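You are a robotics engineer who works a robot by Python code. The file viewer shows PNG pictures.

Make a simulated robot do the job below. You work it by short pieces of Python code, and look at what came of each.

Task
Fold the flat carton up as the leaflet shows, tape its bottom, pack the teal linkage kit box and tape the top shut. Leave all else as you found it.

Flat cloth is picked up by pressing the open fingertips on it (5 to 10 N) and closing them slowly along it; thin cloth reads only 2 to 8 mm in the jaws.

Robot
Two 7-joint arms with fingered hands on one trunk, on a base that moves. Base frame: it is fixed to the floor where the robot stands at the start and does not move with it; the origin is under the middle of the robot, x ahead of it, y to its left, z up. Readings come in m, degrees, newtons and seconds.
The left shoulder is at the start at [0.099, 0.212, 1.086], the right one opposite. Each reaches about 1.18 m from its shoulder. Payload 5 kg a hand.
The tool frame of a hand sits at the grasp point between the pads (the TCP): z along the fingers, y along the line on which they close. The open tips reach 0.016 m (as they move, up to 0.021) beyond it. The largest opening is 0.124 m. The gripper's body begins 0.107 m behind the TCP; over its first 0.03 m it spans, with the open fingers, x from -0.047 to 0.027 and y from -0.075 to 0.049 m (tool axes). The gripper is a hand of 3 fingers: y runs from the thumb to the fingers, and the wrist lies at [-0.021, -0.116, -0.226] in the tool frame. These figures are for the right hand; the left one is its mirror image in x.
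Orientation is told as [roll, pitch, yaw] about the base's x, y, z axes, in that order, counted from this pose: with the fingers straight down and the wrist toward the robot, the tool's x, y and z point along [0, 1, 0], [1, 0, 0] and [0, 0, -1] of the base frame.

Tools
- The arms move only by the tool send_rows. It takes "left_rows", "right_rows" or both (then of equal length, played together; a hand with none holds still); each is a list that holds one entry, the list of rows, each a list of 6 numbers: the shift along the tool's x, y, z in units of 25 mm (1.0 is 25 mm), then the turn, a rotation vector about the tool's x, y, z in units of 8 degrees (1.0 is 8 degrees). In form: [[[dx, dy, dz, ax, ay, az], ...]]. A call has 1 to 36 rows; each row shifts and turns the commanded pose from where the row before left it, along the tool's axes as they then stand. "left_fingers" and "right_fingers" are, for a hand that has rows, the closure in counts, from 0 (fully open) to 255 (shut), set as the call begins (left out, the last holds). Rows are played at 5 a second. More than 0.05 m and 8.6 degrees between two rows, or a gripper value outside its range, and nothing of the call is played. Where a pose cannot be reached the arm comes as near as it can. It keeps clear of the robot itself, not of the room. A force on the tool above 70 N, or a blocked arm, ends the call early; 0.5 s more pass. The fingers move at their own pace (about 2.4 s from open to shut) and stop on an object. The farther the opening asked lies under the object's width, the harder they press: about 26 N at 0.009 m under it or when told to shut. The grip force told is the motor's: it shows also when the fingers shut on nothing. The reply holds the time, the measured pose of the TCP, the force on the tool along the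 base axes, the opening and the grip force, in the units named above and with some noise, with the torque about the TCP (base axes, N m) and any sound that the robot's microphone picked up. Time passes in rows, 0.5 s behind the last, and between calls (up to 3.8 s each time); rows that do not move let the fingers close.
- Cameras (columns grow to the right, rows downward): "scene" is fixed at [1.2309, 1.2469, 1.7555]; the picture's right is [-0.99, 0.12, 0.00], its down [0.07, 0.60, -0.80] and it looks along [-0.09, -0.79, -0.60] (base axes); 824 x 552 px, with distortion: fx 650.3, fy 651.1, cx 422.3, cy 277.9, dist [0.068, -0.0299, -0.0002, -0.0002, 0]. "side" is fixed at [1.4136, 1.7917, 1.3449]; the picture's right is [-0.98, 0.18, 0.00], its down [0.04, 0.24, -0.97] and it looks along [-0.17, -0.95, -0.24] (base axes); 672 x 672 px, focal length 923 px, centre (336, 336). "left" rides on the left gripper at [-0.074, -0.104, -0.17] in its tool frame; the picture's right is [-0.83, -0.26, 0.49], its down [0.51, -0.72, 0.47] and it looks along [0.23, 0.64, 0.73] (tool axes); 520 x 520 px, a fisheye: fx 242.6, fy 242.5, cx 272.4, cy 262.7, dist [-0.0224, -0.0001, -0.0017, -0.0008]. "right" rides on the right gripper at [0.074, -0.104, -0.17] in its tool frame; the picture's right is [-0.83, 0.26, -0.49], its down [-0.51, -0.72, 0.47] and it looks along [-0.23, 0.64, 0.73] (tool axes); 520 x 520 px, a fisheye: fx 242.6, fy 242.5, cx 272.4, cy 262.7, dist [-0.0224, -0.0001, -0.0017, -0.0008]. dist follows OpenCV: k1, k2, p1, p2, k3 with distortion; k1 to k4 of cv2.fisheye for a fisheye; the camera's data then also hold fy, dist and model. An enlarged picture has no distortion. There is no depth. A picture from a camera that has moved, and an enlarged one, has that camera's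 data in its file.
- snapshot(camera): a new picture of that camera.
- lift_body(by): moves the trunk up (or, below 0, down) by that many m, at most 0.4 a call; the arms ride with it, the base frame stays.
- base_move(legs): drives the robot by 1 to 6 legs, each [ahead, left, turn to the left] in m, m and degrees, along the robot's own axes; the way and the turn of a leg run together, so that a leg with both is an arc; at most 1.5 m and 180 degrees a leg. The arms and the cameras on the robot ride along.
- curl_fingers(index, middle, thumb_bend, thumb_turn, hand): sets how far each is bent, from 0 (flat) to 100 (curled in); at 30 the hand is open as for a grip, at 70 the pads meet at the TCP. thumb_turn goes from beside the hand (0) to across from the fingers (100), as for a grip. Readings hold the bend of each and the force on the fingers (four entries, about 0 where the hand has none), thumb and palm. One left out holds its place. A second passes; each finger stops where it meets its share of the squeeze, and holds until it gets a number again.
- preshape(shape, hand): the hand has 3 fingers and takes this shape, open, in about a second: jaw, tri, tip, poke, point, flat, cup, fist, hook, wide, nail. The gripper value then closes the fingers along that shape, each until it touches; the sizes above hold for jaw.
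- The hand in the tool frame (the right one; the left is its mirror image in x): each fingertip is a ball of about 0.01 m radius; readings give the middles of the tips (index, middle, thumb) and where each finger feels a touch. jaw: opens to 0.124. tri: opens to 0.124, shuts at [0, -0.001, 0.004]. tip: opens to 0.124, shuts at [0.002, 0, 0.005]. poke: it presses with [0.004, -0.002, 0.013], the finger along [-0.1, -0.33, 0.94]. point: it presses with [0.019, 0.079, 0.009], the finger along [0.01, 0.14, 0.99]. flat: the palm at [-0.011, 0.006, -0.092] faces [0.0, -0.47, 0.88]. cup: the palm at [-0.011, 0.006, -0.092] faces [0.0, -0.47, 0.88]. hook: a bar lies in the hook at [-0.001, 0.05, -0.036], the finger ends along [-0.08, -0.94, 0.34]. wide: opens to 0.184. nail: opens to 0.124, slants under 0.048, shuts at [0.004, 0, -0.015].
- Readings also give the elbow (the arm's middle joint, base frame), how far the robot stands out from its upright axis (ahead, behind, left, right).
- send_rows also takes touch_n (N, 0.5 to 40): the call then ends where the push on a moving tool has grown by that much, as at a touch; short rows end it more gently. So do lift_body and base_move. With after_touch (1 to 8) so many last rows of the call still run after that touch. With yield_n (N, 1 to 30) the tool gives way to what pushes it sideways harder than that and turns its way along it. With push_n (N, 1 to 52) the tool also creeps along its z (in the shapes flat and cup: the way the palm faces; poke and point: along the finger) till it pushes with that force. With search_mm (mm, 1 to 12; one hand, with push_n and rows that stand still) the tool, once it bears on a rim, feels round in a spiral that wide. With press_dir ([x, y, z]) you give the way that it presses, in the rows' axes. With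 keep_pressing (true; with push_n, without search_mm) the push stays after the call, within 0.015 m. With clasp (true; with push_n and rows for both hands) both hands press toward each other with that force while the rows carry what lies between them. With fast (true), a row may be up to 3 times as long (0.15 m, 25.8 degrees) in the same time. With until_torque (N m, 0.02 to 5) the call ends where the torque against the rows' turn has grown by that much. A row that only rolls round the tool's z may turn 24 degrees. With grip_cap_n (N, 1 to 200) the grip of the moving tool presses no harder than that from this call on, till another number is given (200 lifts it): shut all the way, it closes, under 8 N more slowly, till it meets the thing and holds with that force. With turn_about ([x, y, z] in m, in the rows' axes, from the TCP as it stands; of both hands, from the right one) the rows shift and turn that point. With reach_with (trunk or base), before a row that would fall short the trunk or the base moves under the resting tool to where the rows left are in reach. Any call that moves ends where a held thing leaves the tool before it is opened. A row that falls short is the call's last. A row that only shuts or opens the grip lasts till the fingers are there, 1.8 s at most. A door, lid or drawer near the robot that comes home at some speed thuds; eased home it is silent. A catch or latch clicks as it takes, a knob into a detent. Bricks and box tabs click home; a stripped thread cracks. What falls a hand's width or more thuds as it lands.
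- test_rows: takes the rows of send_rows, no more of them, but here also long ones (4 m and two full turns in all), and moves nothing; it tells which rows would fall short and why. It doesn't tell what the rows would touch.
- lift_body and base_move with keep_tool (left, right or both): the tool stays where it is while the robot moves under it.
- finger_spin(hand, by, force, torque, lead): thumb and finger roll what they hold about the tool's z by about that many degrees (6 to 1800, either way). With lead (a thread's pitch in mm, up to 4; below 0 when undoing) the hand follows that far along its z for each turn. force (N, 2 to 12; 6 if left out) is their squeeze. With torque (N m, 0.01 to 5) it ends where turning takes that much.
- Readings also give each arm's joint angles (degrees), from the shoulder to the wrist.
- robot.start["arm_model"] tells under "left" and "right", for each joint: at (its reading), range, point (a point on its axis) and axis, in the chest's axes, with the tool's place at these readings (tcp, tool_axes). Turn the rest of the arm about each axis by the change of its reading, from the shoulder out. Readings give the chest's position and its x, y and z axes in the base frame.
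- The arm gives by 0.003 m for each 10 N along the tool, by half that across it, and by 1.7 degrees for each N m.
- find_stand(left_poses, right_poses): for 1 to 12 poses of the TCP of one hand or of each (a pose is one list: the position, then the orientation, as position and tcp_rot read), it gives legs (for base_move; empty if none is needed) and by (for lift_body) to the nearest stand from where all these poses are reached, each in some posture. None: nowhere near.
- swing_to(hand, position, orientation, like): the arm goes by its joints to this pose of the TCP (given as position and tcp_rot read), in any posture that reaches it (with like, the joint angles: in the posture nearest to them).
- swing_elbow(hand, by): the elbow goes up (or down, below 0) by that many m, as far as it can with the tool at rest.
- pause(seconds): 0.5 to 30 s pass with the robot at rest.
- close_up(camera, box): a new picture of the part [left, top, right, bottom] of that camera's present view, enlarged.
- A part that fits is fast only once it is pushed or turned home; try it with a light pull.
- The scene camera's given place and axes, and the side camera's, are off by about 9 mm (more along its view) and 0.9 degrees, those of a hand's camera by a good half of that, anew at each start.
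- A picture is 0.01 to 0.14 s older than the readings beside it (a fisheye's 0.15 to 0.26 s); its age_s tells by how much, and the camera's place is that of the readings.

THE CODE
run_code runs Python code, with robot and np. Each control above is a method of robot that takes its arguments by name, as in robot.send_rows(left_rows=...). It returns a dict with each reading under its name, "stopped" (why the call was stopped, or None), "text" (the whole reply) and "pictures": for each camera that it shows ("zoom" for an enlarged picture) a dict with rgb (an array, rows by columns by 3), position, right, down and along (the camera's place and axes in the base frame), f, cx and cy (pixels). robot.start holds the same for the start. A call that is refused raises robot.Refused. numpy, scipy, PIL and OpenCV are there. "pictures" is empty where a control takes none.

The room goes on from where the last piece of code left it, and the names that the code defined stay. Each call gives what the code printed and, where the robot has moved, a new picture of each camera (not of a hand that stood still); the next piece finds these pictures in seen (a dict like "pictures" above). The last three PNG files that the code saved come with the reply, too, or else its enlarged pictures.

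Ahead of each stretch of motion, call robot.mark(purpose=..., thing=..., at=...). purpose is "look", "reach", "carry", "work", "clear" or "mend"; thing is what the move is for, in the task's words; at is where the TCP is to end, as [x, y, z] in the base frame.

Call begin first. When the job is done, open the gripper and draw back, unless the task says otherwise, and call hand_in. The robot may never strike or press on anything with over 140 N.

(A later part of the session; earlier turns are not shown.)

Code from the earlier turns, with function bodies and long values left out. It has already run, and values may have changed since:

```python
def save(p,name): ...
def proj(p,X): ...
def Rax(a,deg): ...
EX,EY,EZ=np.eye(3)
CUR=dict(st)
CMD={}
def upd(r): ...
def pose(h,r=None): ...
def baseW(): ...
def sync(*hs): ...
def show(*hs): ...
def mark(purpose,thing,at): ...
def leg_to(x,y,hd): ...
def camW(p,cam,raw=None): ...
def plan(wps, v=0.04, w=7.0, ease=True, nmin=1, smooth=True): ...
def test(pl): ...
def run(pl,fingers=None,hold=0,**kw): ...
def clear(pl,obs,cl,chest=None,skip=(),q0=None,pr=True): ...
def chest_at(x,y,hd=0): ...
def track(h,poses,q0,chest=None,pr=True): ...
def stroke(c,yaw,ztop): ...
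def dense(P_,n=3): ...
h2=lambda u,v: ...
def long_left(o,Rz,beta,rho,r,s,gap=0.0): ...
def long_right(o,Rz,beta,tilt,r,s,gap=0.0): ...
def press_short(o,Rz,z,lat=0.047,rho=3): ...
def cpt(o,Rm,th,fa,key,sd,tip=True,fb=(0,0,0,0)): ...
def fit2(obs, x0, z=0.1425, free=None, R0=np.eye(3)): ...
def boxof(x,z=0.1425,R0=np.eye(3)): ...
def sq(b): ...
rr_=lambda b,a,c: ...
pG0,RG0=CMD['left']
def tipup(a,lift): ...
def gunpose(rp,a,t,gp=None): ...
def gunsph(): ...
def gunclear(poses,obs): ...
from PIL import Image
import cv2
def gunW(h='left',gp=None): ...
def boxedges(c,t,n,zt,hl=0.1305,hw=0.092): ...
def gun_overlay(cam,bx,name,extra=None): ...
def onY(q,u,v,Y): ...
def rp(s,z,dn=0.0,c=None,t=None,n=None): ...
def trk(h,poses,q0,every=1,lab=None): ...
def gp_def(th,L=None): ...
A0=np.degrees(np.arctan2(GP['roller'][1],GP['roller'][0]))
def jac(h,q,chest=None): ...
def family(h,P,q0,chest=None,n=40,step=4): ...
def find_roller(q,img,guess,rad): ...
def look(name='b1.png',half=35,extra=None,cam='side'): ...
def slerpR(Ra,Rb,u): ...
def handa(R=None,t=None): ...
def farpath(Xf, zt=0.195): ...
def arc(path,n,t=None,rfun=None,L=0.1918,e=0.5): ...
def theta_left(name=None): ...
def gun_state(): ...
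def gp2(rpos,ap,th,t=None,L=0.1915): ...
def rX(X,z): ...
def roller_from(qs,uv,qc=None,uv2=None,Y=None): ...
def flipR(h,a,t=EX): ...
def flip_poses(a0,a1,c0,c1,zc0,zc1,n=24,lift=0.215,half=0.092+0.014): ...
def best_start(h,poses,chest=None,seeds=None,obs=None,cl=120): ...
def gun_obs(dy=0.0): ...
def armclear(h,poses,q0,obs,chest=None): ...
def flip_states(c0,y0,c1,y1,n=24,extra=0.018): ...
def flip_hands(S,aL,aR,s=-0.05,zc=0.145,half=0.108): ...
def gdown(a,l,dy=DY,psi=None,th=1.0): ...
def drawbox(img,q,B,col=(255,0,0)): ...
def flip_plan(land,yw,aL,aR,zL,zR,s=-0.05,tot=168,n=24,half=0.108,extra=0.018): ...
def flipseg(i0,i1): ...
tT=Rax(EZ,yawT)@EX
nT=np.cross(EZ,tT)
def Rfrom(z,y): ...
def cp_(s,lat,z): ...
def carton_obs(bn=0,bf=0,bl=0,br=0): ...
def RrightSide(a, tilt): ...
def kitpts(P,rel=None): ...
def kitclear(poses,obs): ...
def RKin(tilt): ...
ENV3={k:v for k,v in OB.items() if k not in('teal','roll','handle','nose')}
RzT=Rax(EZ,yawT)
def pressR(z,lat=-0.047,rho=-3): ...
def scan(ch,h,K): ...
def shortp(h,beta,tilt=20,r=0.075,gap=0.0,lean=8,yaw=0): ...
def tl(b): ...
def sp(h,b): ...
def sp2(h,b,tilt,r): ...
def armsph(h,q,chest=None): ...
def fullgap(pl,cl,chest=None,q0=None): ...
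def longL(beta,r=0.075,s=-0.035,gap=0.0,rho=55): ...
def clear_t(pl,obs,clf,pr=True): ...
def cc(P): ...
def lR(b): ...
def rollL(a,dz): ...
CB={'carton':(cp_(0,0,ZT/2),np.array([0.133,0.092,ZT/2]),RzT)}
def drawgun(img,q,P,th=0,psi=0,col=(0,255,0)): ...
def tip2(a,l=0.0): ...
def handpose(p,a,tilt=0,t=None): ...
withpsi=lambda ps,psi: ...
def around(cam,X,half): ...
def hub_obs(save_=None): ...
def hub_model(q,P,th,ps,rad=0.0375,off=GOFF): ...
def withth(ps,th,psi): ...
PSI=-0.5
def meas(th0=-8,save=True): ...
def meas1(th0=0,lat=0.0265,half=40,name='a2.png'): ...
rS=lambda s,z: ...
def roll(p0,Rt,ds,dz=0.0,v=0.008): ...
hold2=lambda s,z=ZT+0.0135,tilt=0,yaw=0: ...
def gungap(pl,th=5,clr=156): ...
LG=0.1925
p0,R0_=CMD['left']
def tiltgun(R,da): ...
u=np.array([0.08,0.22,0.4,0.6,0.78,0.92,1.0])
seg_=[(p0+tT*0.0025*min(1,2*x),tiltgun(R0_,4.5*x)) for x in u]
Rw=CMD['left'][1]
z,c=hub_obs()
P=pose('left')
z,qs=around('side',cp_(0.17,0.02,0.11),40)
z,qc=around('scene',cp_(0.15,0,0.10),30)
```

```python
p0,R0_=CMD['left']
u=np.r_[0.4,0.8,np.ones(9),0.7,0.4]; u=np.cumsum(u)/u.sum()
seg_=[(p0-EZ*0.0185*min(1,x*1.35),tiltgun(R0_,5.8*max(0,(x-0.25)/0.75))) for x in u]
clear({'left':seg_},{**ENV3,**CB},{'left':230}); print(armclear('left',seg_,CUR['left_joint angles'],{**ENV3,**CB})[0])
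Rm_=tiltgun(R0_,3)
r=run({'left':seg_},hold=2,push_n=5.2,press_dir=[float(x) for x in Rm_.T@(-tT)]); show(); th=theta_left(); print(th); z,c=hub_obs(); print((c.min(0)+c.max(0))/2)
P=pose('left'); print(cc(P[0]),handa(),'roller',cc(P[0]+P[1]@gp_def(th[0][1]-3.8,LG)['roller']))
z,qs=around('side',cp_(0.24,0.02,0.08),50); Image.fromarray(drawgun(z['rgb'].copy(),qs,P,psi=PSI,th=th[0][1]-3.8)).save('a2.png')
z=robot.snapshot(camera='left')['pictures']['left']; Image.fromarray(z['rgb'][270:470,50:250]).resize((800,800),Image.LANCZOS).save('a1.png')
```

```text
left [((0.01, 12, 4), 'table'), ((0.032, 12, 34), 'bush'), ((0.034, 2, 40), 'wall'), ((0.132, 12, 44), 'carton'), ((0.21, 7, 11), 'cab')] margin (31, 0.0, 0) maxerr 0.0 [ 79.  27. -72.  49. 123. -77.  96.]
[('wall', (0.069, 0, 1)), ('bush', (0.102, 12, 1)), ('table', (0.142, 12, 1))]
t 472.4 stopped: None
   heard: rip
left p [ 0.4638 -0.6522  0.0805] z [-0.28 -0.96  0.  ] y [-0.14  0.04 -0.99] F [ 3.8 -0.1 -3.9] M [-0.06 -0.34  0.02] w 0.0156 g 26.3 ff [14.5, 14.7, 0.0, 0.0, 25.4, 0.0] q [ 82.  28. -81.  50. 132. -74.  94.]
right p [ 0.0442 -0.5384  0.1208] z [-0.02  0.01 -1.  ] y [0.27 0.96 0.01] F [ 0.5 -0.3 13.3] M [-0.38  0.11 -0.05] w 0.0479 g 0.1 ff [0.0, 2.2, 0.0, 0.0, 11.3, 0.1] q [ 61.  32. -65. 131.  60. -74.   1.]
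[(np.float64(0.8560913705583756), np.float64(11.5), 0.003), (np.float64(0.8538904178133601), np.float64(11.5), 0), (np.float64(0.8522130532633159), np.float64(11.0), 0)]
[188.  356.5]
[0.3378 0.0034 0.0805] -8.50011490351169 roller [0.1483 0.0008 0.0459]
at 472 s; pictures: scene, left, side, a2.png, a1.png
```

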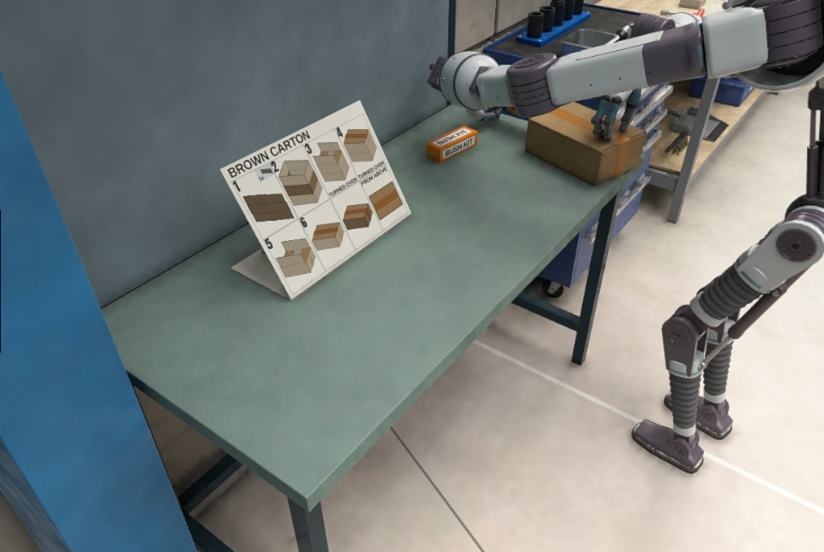

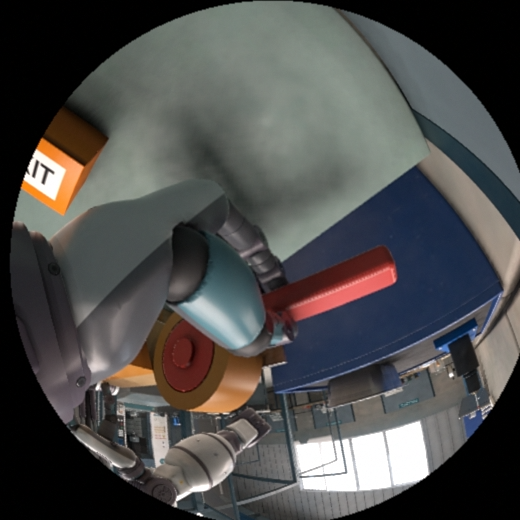

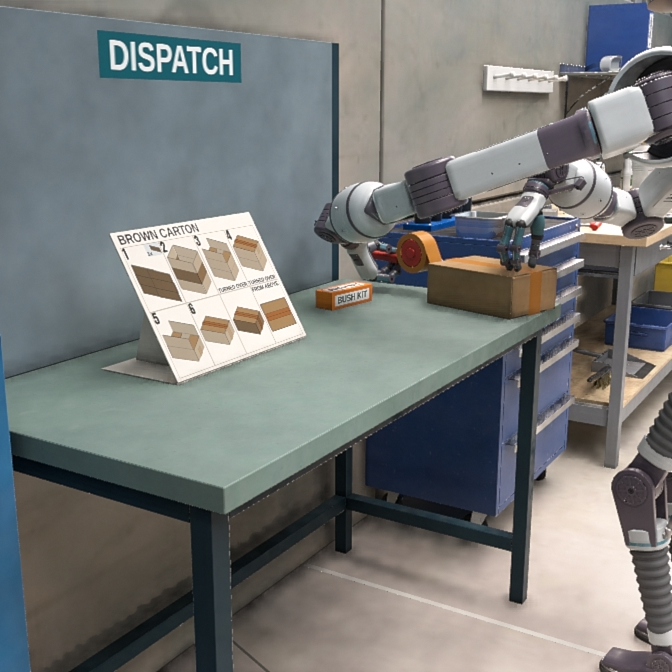

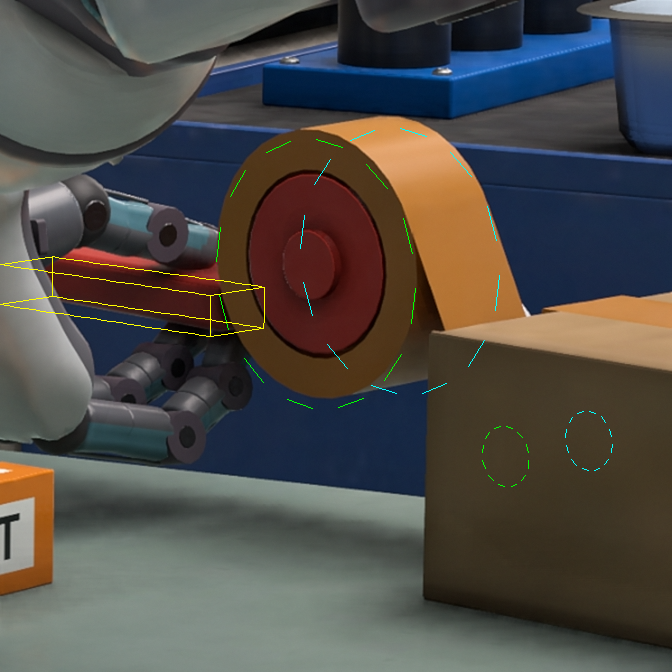

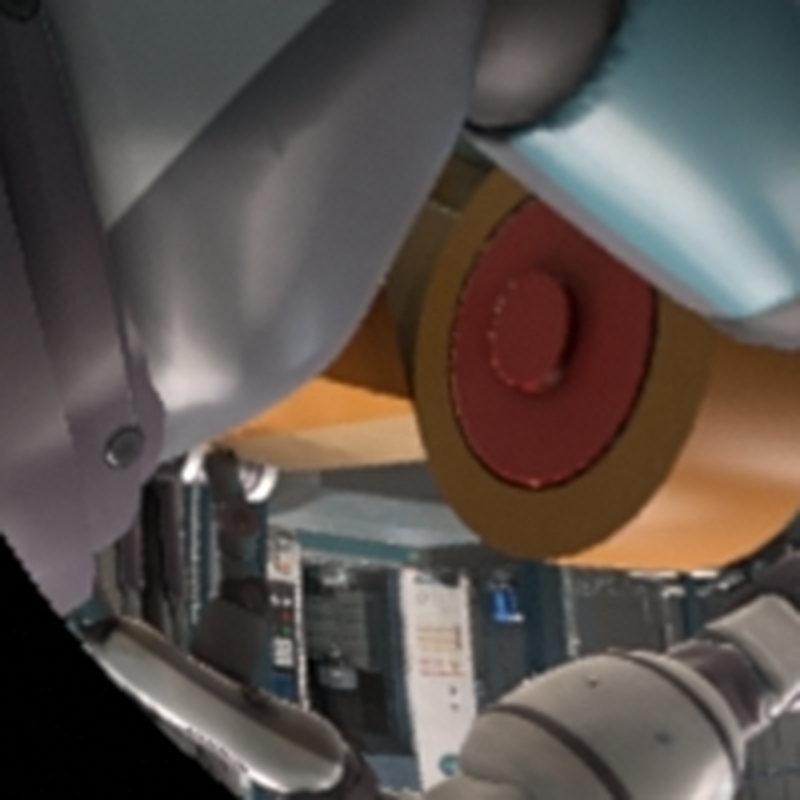

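```python
Rw=CMD['left'][1]
r=run({'left':[CMD['left']]*4},push_n=5.2,press_dir=[float(x) for x in Rw.T@(-tT)]); show('left'); th=theta_left(); print(th)
sync('left'); P=CMD['left']; th0=th[0][1]-4.5; ro=cc(P[0]+P[1]@gp_def(th0,LG)['roller']); print(ro,handa())
cut=arc([(ro[0],ro[2],handa()+A0+th0,th0),(0.158,0.051,16,7),(0.18,0.052,35,6.5),(0.21,0.053,52,5.5),(0.24,0.056,66,4.5)],22,rfun=rS,L=LG,e=0.6)
print([cc(x[0]) for x in cut[::3]])
clear({'left':cut},{**ENV3,**CB},{'left':230}); gunclear([(p,R@Rax(EZ,6)) for p,R in cut[2:]],{**ENV3,**CB}); print(armclear('left',cut,CUR['left_joint angles'],{**ENV3,**CB})[0]); track('left',cut,CUR['left_joint angles']); test({'left':cut})
```

```text
t 473.4 stopped: None
   heard: snap, rip
left p [ 0.4608 -0.6502  0.0812] z [-0.28 -0.96  0.  ] y [-0.14  0.04 -0.99] F [ 4.3 -1.4 -3.9] M [-0.07 -0.41  0.04] w 0.0157 g 26.6 ff [13.8, 15.7, 0.0, 0.0, 25.7, 0.0] q [ 82.  28. -81.  50. 132. -74.  94.]
[(np.float64(0.9163265306122449), np.float64(12.0), 0), (np.float64(0.9121466768525592), np.float64(11.5), 0), (np.float64(0.9084435401831129), np.float64(12.5), 0)]
[0.1448 0.0019 0.047 ] -8.400113562679937
[array([0.336 , 0.005 , 0.0854]), array([0.3431, 0.005 , 0.1047]), array([0.3428, 0.005 , 0.1337]), array([0.3375, 0.005 , 0.1654]), array([0.3331, 0.005 , 0.1914]), array([0.3268, 0.005 , 0.2115]), array([0.322 , 0.005 , 0.2248]), array([0.3183, 0.005 , 0.2319])]
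left [((0.016, 0, 4), 'table'), ((0.031, 0, 34), 'bush'), ((0.047, 0, 40), 'wall'), ((0.14, 0, 43), 'carton'), ((0.21, 7, 11), 'cab')] margin (34, 0.0, 0) maxerr 0.0 [ 69.  43. -56.  85. 111. -41.  70.]
gun [((0.009, 0, 2), 'carton'), ((0.041, 13, 2), 'table'), ((0.079, 1, 32), 'wall'), ((0.142, 19, 0), 'bush')]
[('wall', (0.086, 0, 1)), ('bush', (0.106, 0, 1)), ('table', (0.148, 0, 1))]
left end [ 72.  44. -62.  85. 116. -38.  68.] max step 3 min|q6| 38 max err 0.000 margins [88. 52. 67. 50. 33. 42. 78.]
22 rows: every row is in reach
at 473 s; pictures: scene, side
```

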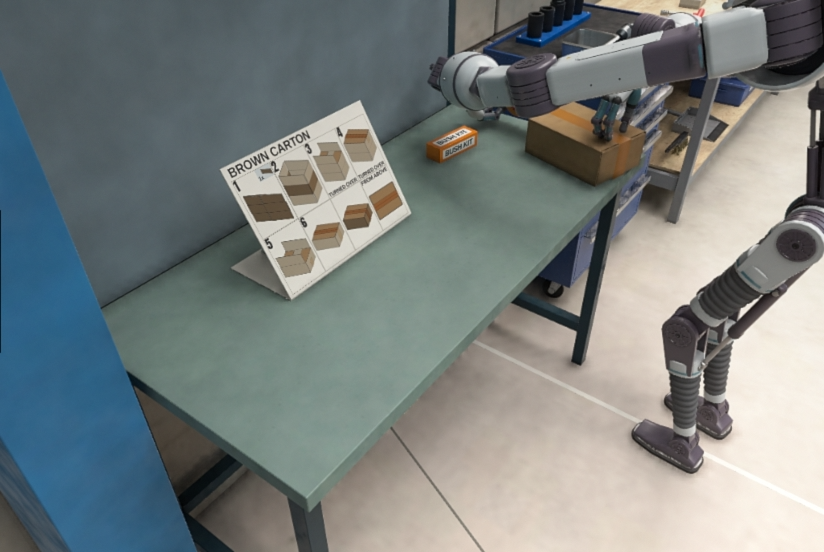

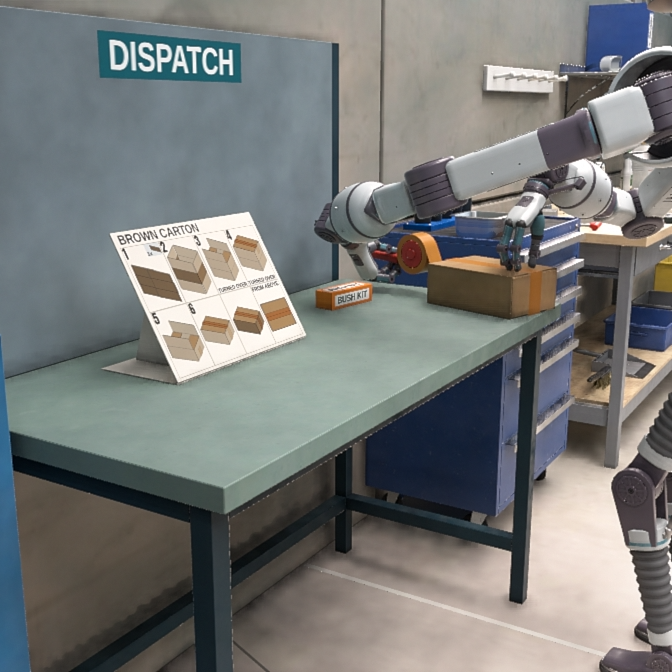

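```python
z=robot.snapshot(camera='left')['pictures']['left']; q=camW(z,'left'); P=pose('left')
def camat(q,P0,P1):
    D=P1[1]@P0[1].T; r=dict(q); r['position']=P1[0]+D@(q['position']-P0[0])
    for k in('right','down','along'): r[k]=D@q[k]
    return r
img=z['rgb'].copy()
cols=[(255,0,0),(0,255,0),(0,128,255),(255,255,0),(255,0,255)]
for Pk,col in zip([cut[6],cut[10],cut[14],cut[-1],gp2(rp(0.25,0.11),66,4.5,L=LG)],cols):
    qq=camat(q,P,Pk); drawbox(img,qq,(cp_(0.136,0,0.053),np.array([0.0,0.024,0.053]),RzT),col)
Image.fromarray(img[250:520,20:290]).resize((945,945),Image.LANCZOS).save('a1.png')
z,qs=around('side',cp_(0.1,0.02,0.08),75); img=z['rgb'].copy(); drawbox(img,qs,CB['carton']); Image.fromarray(img).save('a2.png')
```

```text
at 473 s; pictures: a1.png, a2.png
```

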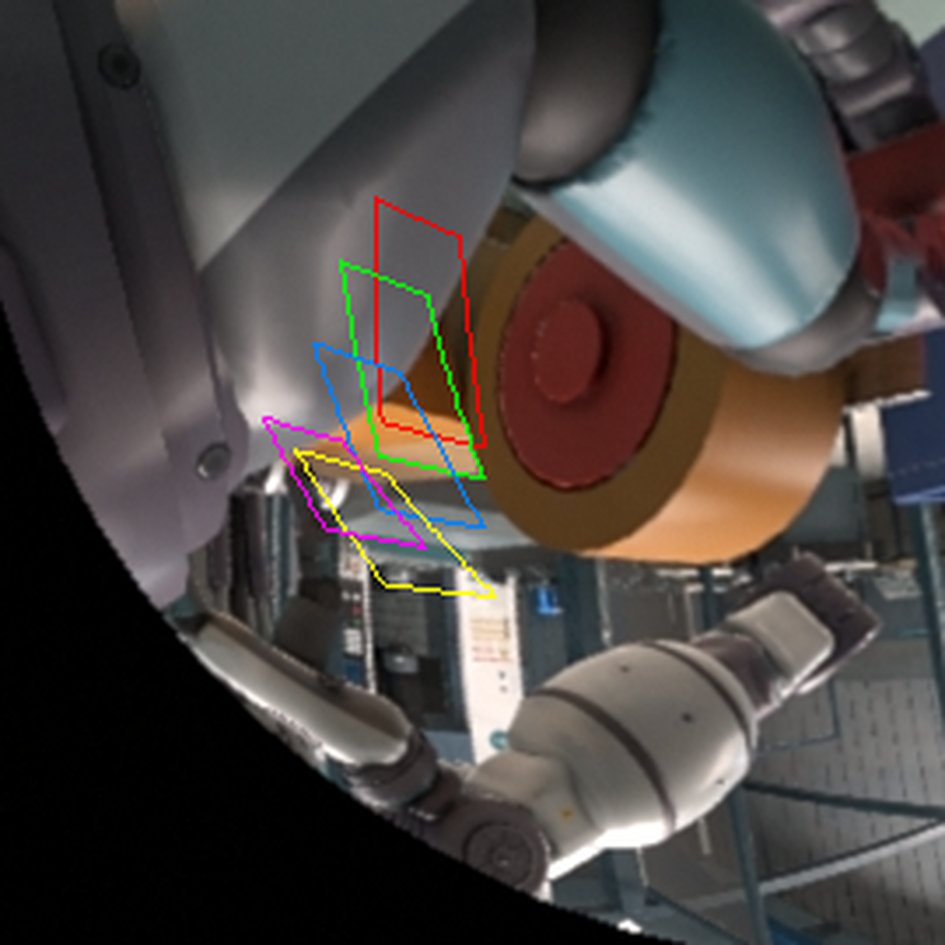

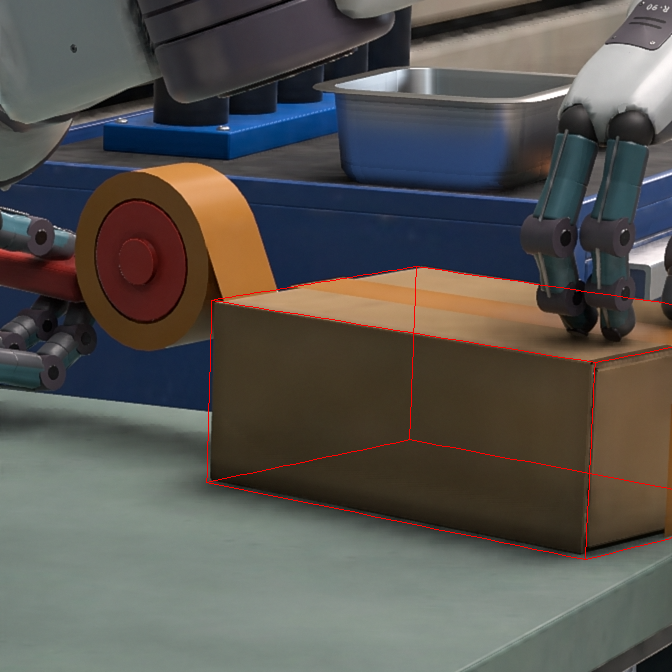

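```python
mark('work','tape gun, cut the tape',cut[-1][0])
run({'left':cut},hold=1); show(); print(theta_left())
z=robot.snapshot(camera='left')['pictures']['left']; q=camW(z,'left'); Image.fromarray(z['rgb'][330:470,70:210]).resize((980,980),Image.LANCZOS).save('a1.png')
z,qs=around('side',cp_(0.18,0.02,0.08),50); save(z,'a2.png')
z,qc=around('scene',cp_(0.18,0,0.08),45); save(z,'a3.png')
```

```text
t 478.3 stopped: None
   heard: snap
left p [ 0.4466 -0.6466  0.2323] z [-0.27 -0.96 -0.01] y [ 0.74 -0.21 -0.64] F [-0.9  0.3 -3.6] M [-0.03 -0.22  0.02] w 0.0166 g 25.7 ff [16.2, 11.7, 0.0, 0.1, 25.9, 0.0] q [ 76.  45. -68.  85. 121. -35.  66.]
right p [ 0.0442 -0.5383  0.1207] z [-0.02  0.02 -1.  ] y [0.27 0.96 0.01] F [ 0.8  0.  12.9] M [-0.34  0.13  0.04] w 0.0476 g 0.0 ff [0.1, 1.8, 0.1, 0.0, 11.5, 0.1] q [ 61.  32. -65. 131.  60. -74.   1.]
[(np.float64(0.908137793310035), np.float64(10.5), 0), (np.float64(0.9069825436408978), np.float64(10.0), 0), (np.float64(0.9063670411985019), np.float64(11.0), 0)]
at 478 s; pictures: scene, left, side, a1.png, a2.png, a3.png
```

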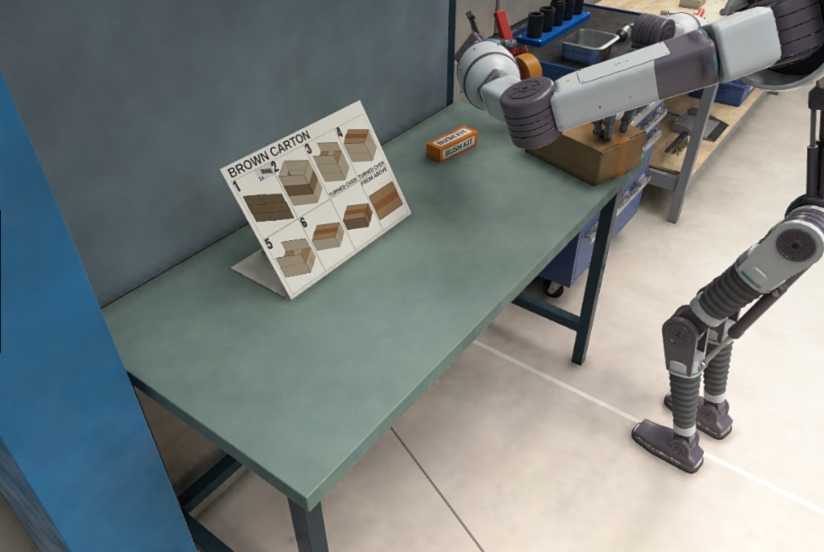

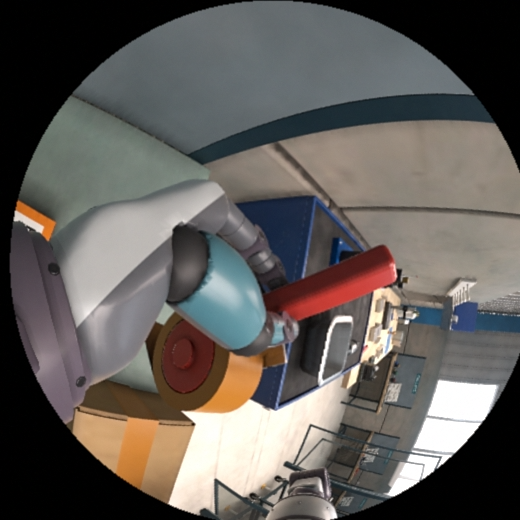

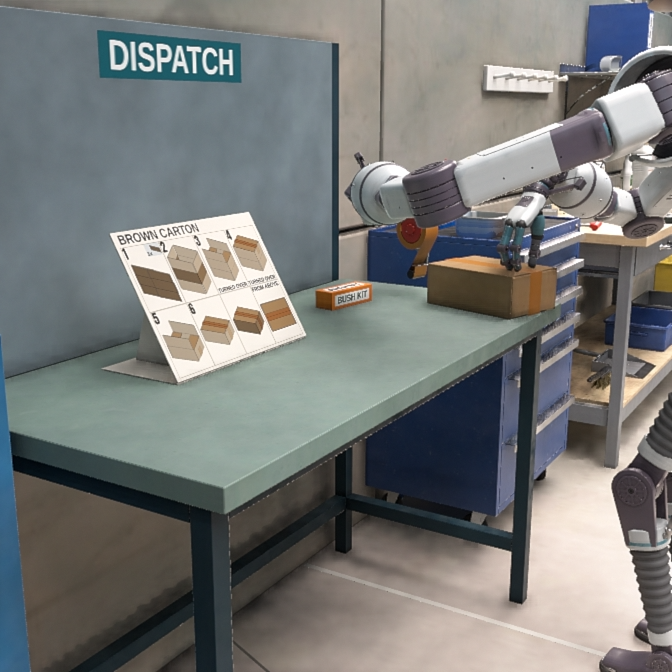

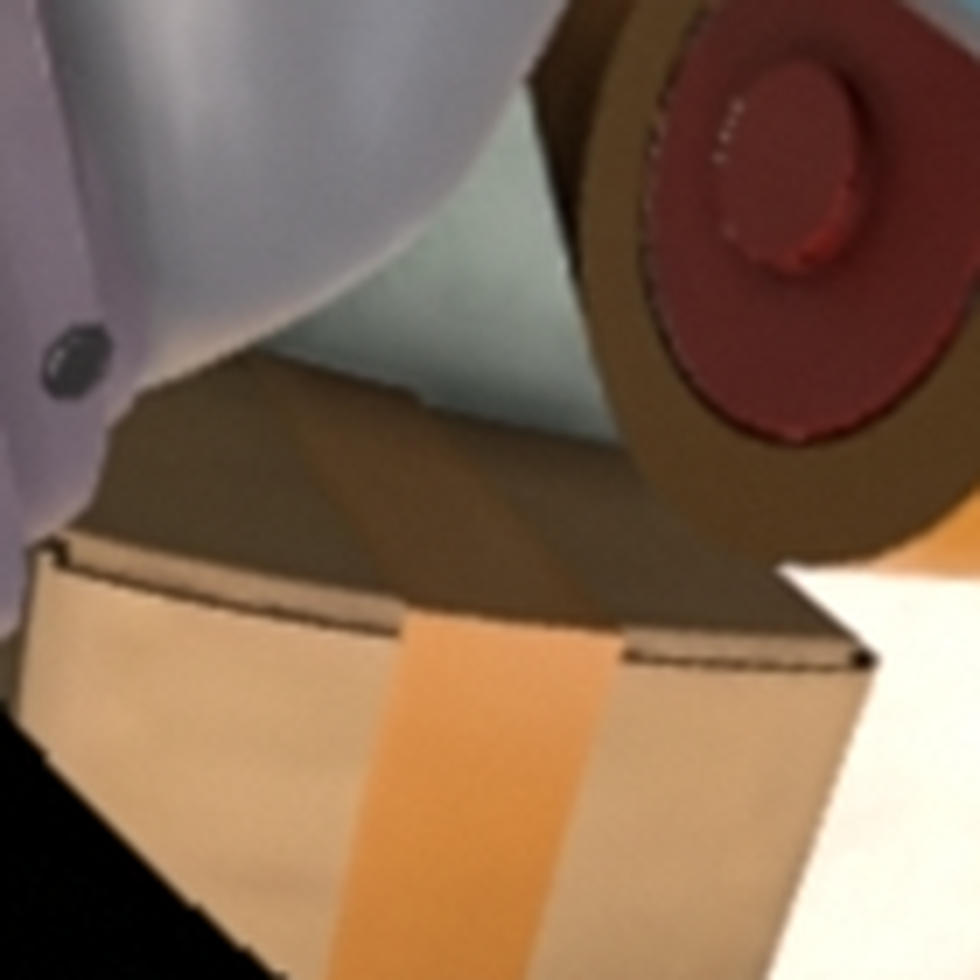

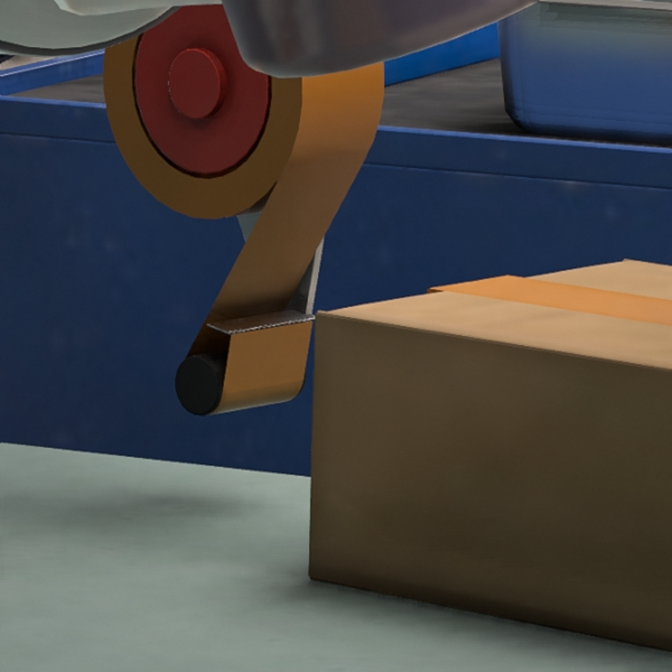

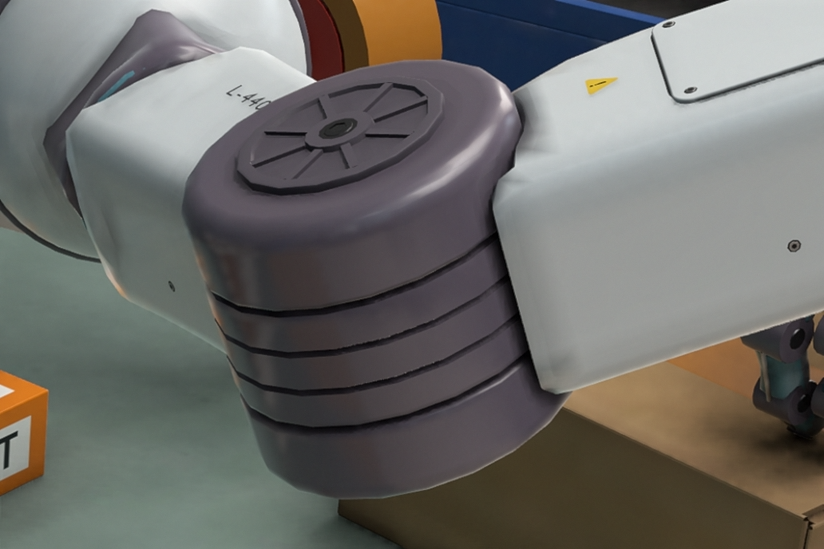

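```python
ims=[robot.snapshot(camera='left')['pictures']['left']['rgb'].astype(float) for _ in range(6)]; im=np.mean(ims,0)
q=camW(robot.snapshot(camera='left')['pictures']['left'],'left')
# unwarp the far wall
la,zz=np.meshgrid(np.linspace(0.07,-0.07,560),np.linspace(0.115,-0.005,480))
uv=np.array([np.array(proj(q,cp_(0.136,a,b))).ravel() for a,b in zip(la[::8,::8].ravel(),zz[::8,::8].ravel())]).reshape(60,70,2).astype(np.float32)
uv=cv2.resize(uv,(560,480),interpolation=cv2.INTER_LINEAR)
w=cv2.remap(im.astype(np.float32),uv[...,0],uv[...,1],cv2.INTER_CUBIC)
ratio=np.clip((w[...,0]/(w[...,1]+1)-1.1)*600,0,255)
Image.fromarray(np.hstack([np.clip(w*2.4,0,255),np.dstack([ratio]*3)]).astype(np.uint8)).save('a1.png')
def gd(a,l,th=3.5,psi=-2.0):
    p,R=tipup(a,l); return p,R@Rax(EZ,-th)@Rax(EY,-psi)
pL,RL_=CMD['left']; pR,RR_=pose('right')
D42=gd(42,0.022)
wL=[(np.array([0.41,-0.60,0.29]),slerpR(RL_,handpose([0,0,0],85)[1],0.6)),handpose([0.33,-0.44,0.31],85,0),(np.array([0.22,-0.24,0.255]),slerpR(handpose([0,0,0],85)[1],D42[1],0.55)),D42]
RE=(cp_(-0.075,-0.17,0.235),RR_)
wR=[(cp_(-0.094,-0.008,0.16),RR_),(cp_(-0.088,-0.06,0.205),RR_),(cp_(-0.08,-0.13,0.228),RR_),RE]
pl=plan({'left':wL,'right':wR},v=0.03,w=4.5); n=len(pl['left']); print(n)
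down=[gd(a,l) for a,l in ((34,0.012),(25,0.006),(16,0.003),(7,0.001))]+[gd(0,0,psi=-0.5)]
ENVf={**ENV3,**CB}
gunclear([(p,R@Rax(EZ,4)@Rax(EY,-3)) for p,R in pl['left']],ENVf); clear({'left':pl['left']+down},ENVf,{'left':230}); clear({'right':pl['right'][1:]},ENVf,{'right':60})
QL=track('left',pl['left']+down,CUR['left_joint angles']); print(np.round(QL[::4])); track('right',pl['right'],CUR['right_joint angles'])
print(armclear('left',pl['left']+down,CUR['left_joint angles'],ENVf)[0], fullgap(pl,{'left':230,'right':60}), gungap(pl).min()); test(pl); test({'left':pl['left']+down})
```

```text
26
gun [((0.027, 25, 2), 'table'), ((0.052, 10, 35), 'carton'), ((0.08, 9, 0), 'bush'), ((0.135, 22, 2), 'leaf')]
left [((0.017, 30, 11), 'table'), ((0.138, 0, 0), 'wall'), ((0.156, 0, 34), 'bush'), ((0.161, 30, 40), 'carton'), ((0.188, 30, 16), 'leaf')] margin (12, 0.0, 29) maxerr 0.0 [-22.  80.   7. 131.  24. -59.  76.]
right [((0.005, 0, 23), 'carton'), ((0.111, 0, 23), 'table'), ((0.168, 0, 44), 'cab'), ((0.348, 0, 23), 'bush'), ((0.518, 0, 20), 'leaf')] margin (4, 0.0, 19) maxerr 0.0 [ 69.  57. -53. 140.  88. -70.  -9.]
left end [-41.  88.  21. 131.  22. -55.  86.] max step 19 min|q6| 29 max err 0.000 margins [18. 59. 80. 12. 14. 60. 86.]
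[[ 75.  46. -67.  86. 121. -35.  64.]
 [ 67.  50. -57.  94. 122. -29.  49.]
 [ 52.  58. -40. 101. 132. -31.  31.]
 [ 30.  68. -20. 107. 142. -35.  16.]
 [-22.  79.  26. 114. 143. -32.  10.]
 [-38.  67.  48. 117. 117. -41.  22.]
 [-45.  59.  55. 120.  98. -43.  25.]
 [-46.  71.  40. 131.  45. -47.  62.]]
right end [ 66.  56. -51. 140.  87. -72.  -9.] max step 2 min|q6| 72 max err 0.000 margins [103.  55.  82.   4.  77.  38. 163.]
[('carton', (0.192, 0, 1)), ('bush', (0.195, 0, 1)), ('wall', (0.2, 0, 1))] (0.208, 3, 47, 16) 0.184
26 rows: every row is in reach
31 rows: every row is in reach
at 478 s; pictures: scene, side, a1.png
```

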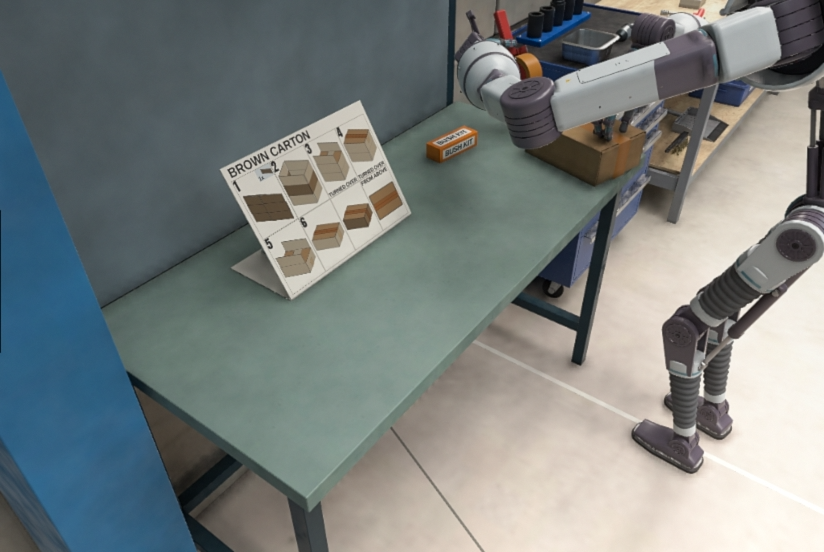

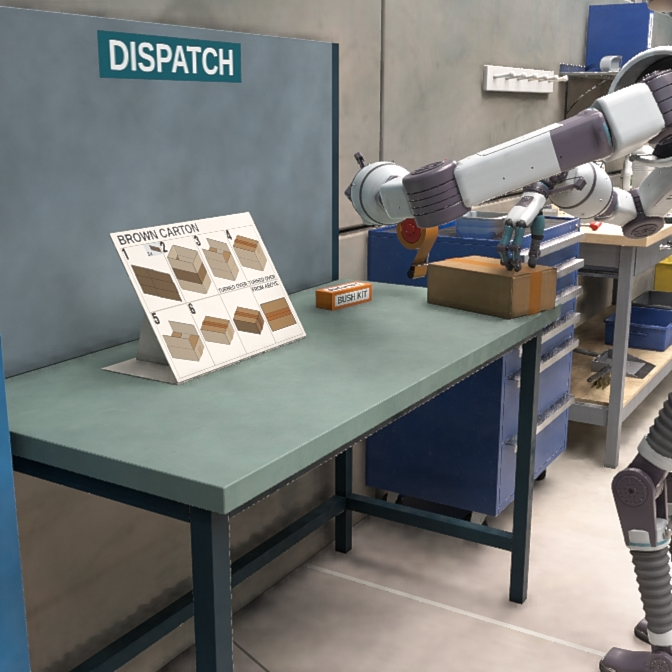

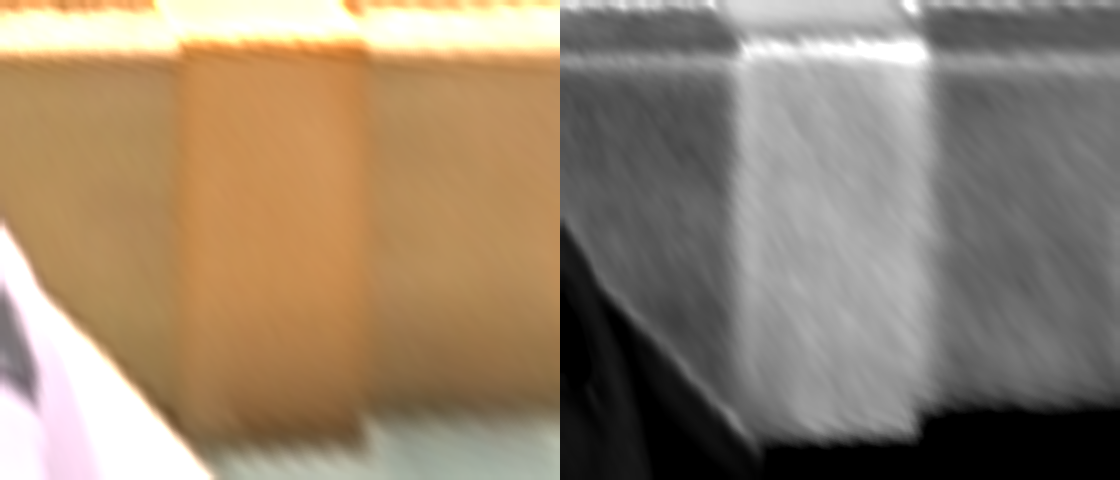

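```python
U=handpose([0.385,-0.50,0.325],84,0)
wL=[(np.array([0.425,-0.615,0.285]),slerpR(RL_,U[1],0.55)),U]
wR=[(cp_(-0.094,-0.004,0.155),RR_),(cp_(-0.085,-0.03,0.195),RR_)]
pl=plan({'left':wL,'right':wR},v=0.025,w=4); print(len(pl['left']))
QL=track('left',pl['left'],CUR['left_joint angles']); QR=track('right',pl['right'],CUR['right_joint angles'])
gunclear([(p,R@Rax(EZ,4)) for p,R in pl['left']],ENVf); clear({'left':pl['left']},ENVf,{'left':230}); clear({'right':pl['right'][1:]},ENVf,{'right':60}); test(pl)
b0=np.array(baseW()); b1=np.array([-0.56,-0.44,-3.0])
def ride(P,f):
    b=b0*(1-f)+b1*f; Rz=Rax(EZ,b[2]-b0[2]); return Rz@(P[0]-[b0[0],b0[1],0])+[b[0],b[1],0],Rz@P[1]
rd={h:[ride(pl[h][-1],f) for f in np.linspace(0,1,10)] for h in pl}
print(rd['left'][-1][0],rd['right'][-1][0]); gunclear([(p,R@Rax(EZ,4)) for p,R in rd['left']],ENVf); clear(rd,ENVf,{'left':230,'right':0},chest=False)
ch=chest_at(*b1); sv=dict(CMD); CMD['left']=rd['left'][-1]
p3=plan({'left':[(0.5*(CMD['left'][0]+D42[0])+EZ*0.012,slerpR(CMD['left'][1],D42[1],0.45)),D42]+down},v=0.025,w=4.5); CMD.update(sv)
Q=track('left',p3['left'],QL[-1],chest=ch); print(len(Q),np.round(Q[::4])); print(armclear('left',p3['left'],QL[-1],ENVf,chest=ch)[0]); print(leg_to(*b1))
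```

```text
12
left end [ 50.  55. -34.  98. 133. -34.  26.] max step 5 min|q6| 30 max err 0.000 margins [ 95.  68.  80.  46.  31.  80. 108.]
right end [ 67.  35. -60. 135.  70. -77.   3.] max step 1 min|q6| 73 max err 0.000 margins [103.  55.  82.   9.  94.  38. 169.]
gun [((0.048, 0, 2), 'table'), ((0.083, 0, 26), 'carton'), ((0.084, 11, 0), 'bush'), ((0.146, 0, 32), 'wall')]
left [((0.137, 0, 0), 'wall'), ((0.155, 0, 34), 'bush'), ((0.176, 0, 16), 'table'), ((0.187, 0, 43), 'carton'), ((0.206, 11, 43), 'leaf')] margin (34, 0.0, 10) maxerr 0.0 [ 48.  54. -31.  98. 130. -36.  28.]
right [((0.003, 0, 23), 'carton'), ((0.109, 0, 23), 'table'), ((0.167, 0, 44), 'cab'), ((0.347, 0, 23), 'bush'), ((0.517, 0, 20), 'leaf')] margin (9, 0.0, 10) maxerr 0.0 [ 68.  36. -62. 135.  70. -76.   3.]
12 rows: every row is in reach
[ 0.1743 -0.284   0.325 ] [-0.1512 -0.3966  0.195 ]
gun [((0.069, 2, 35), 'carton'), ((0.084, 0, 0), 'bush'), ((0.124, 9, 0), 'table'), ((0.231, 0, 0), 'wall')]
left [((0.194, 0, 34), 'wall'), ((0.207, 2, 23), 'carton'), ((0.212, 1, 39), 'leaf'), ((0.243, 0, 34), 'bush'), ((0.261, 0, 39), 'table')] margin None maxerr None [ 76.  45. -68.  85. 121. -35.  66.]
right [((0.075, 0, 23), 'carton'), ((0.181, 4, 23), 'table'), ((0.275, 0, 33), 'cab'), ((0.365, 0, 23), 'bush'), ((0.547, 3, 23), 'leaf')] margin None maxerr None [ 61.  32. -65. 131.  60. -74.   1.]
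left end [ 64.  53. -65. 105.  31. -70.  65.] max step 8 min|q6| 34 max err 0.000 margins [106.  74.  82.  36.  32.  45. 107.]
23 [[ 50.  56. -34.  99. 132. -35.  26.]
 [ 52.  64. -39. 100. 121. -35.  30.]
 [ 56.  70. -46. 102. 105. -34.  37.]
 [ 59.  72. -52. 105.  79. -37.  51.]
 [ 62.  64. -56. 108.  53. -52.  63.]
 [ 64.  55. -63. 107.  36. -67.  65.]]
[('table', (0.2, 22, 4)), ('carton', (0.229, 22, 1)), ('leaf', (0.331, 0, 1))]
[-0.2097, 0.0973, 7.34]
at 478 s; pictures: scene, side
```

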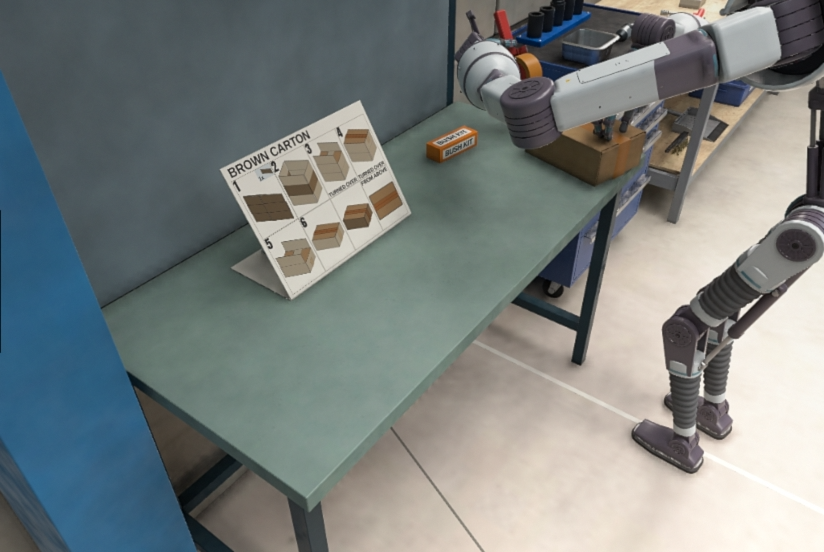

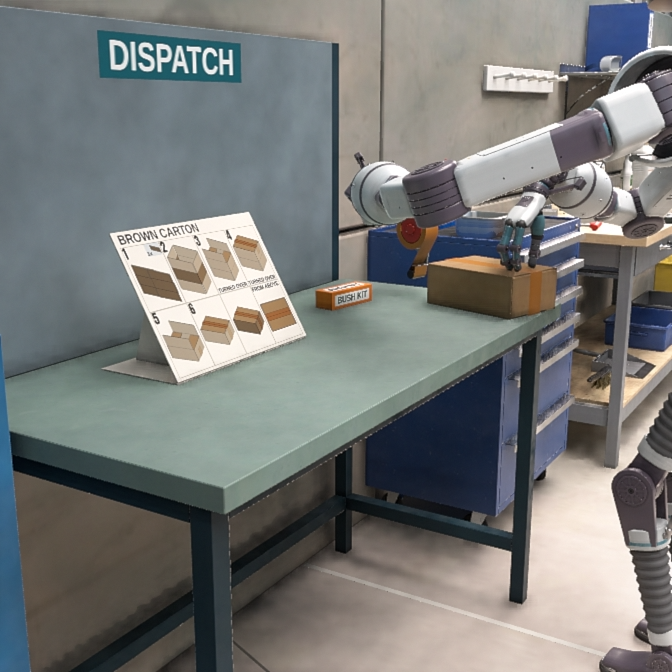

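```python
mark('carry','tape gun',pG0)
run(pl); show()
if not CUR['stopped']:
    upd(robot.base_move(legs=[leg_to(*b1)])); sync(); show(); print(baseW()); print(theta_left()); z,c=hub_obs(); print((c.min(0)+c.max(0))/2)
    z,qs=around('side',cp_(0,0,0.06),80); img=z['rgb'].copy(); Image.fromarray(img).save('a2.png')
    z,qc=around('scene',cp_(0,0,0.06),80); save(z,'a1.png')
```

```text
t 481.2 stopped: None
left p [ 0.3857 -0.5019  0.3255] z [-0.26 -0.96 -0.01] y [ 0.96 -0.26 -0.11] F [ 0.4  0.5 -3.6] M [-0.03 -0.11 -0.01] w 0.0156 g 26.0 ff [16.9, 9.4, 0.0, 0.0, 26.1, 0.0] q [ 51.  57. -37.  99. 135. -33.  25.]
right p [ 0.047  -0.5708  0.1954] z [-0.03  0.02 -1.  ] y [0.27 0.96 0.01] F [ 0.7 -0.  -0.1] M [0.   0.01 0.01] w 0.0482 g 0.0 ff [0.0, 0.1, 0.0, 0.0, 0.0, 0.0] q [ 66.  35. -59. 135.  70. -78.   3.]
t 483.5 stopped: None
left p [ 0.1769 -0.2847  0.3238] z [-0.14 -0.99 -0.  ] y [ 0.99 -0.14 -0.1 ] F [-0.2 -0.7 -3.9] M [ 0.03 -0.09  0.01] w 0.0156 g 25.9 ff [15.8, 11.1, 0.0, 0.0, 27.0, 0.1] q [ 51.  56. -36.  99. 135. -33.  24.]
right p [-0.1501 -0.3975  0.1942] z [-0.03  0.01 -1.  ] y [0.14 0.99 0.01] F [-0.1  0.2 -0.8] M [ 0.05 -0.01  0.  ] w 0.0482 g 0.0 ff [0.0, 0.1, 0.0, 0.0, 0.1, 0.0] q [ 66.  35. -59. 135.  70. -78.   3.]
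(np.float64(-0.5596268075990394), np.float64(-0.4400213833129828), np.float64(-2.639555024037854))
[(np.float64(0.9217616580310881), np.float64(6.5), 0), (np.float64(0.918109015758202), np.float64(7.0), 0), (np.float64(0.9156969226790794), np.float64(6.0), 0)]
[190.  362.5]
at 484 s; pictures: scene, right, left, side, a2.png, a1.png
```

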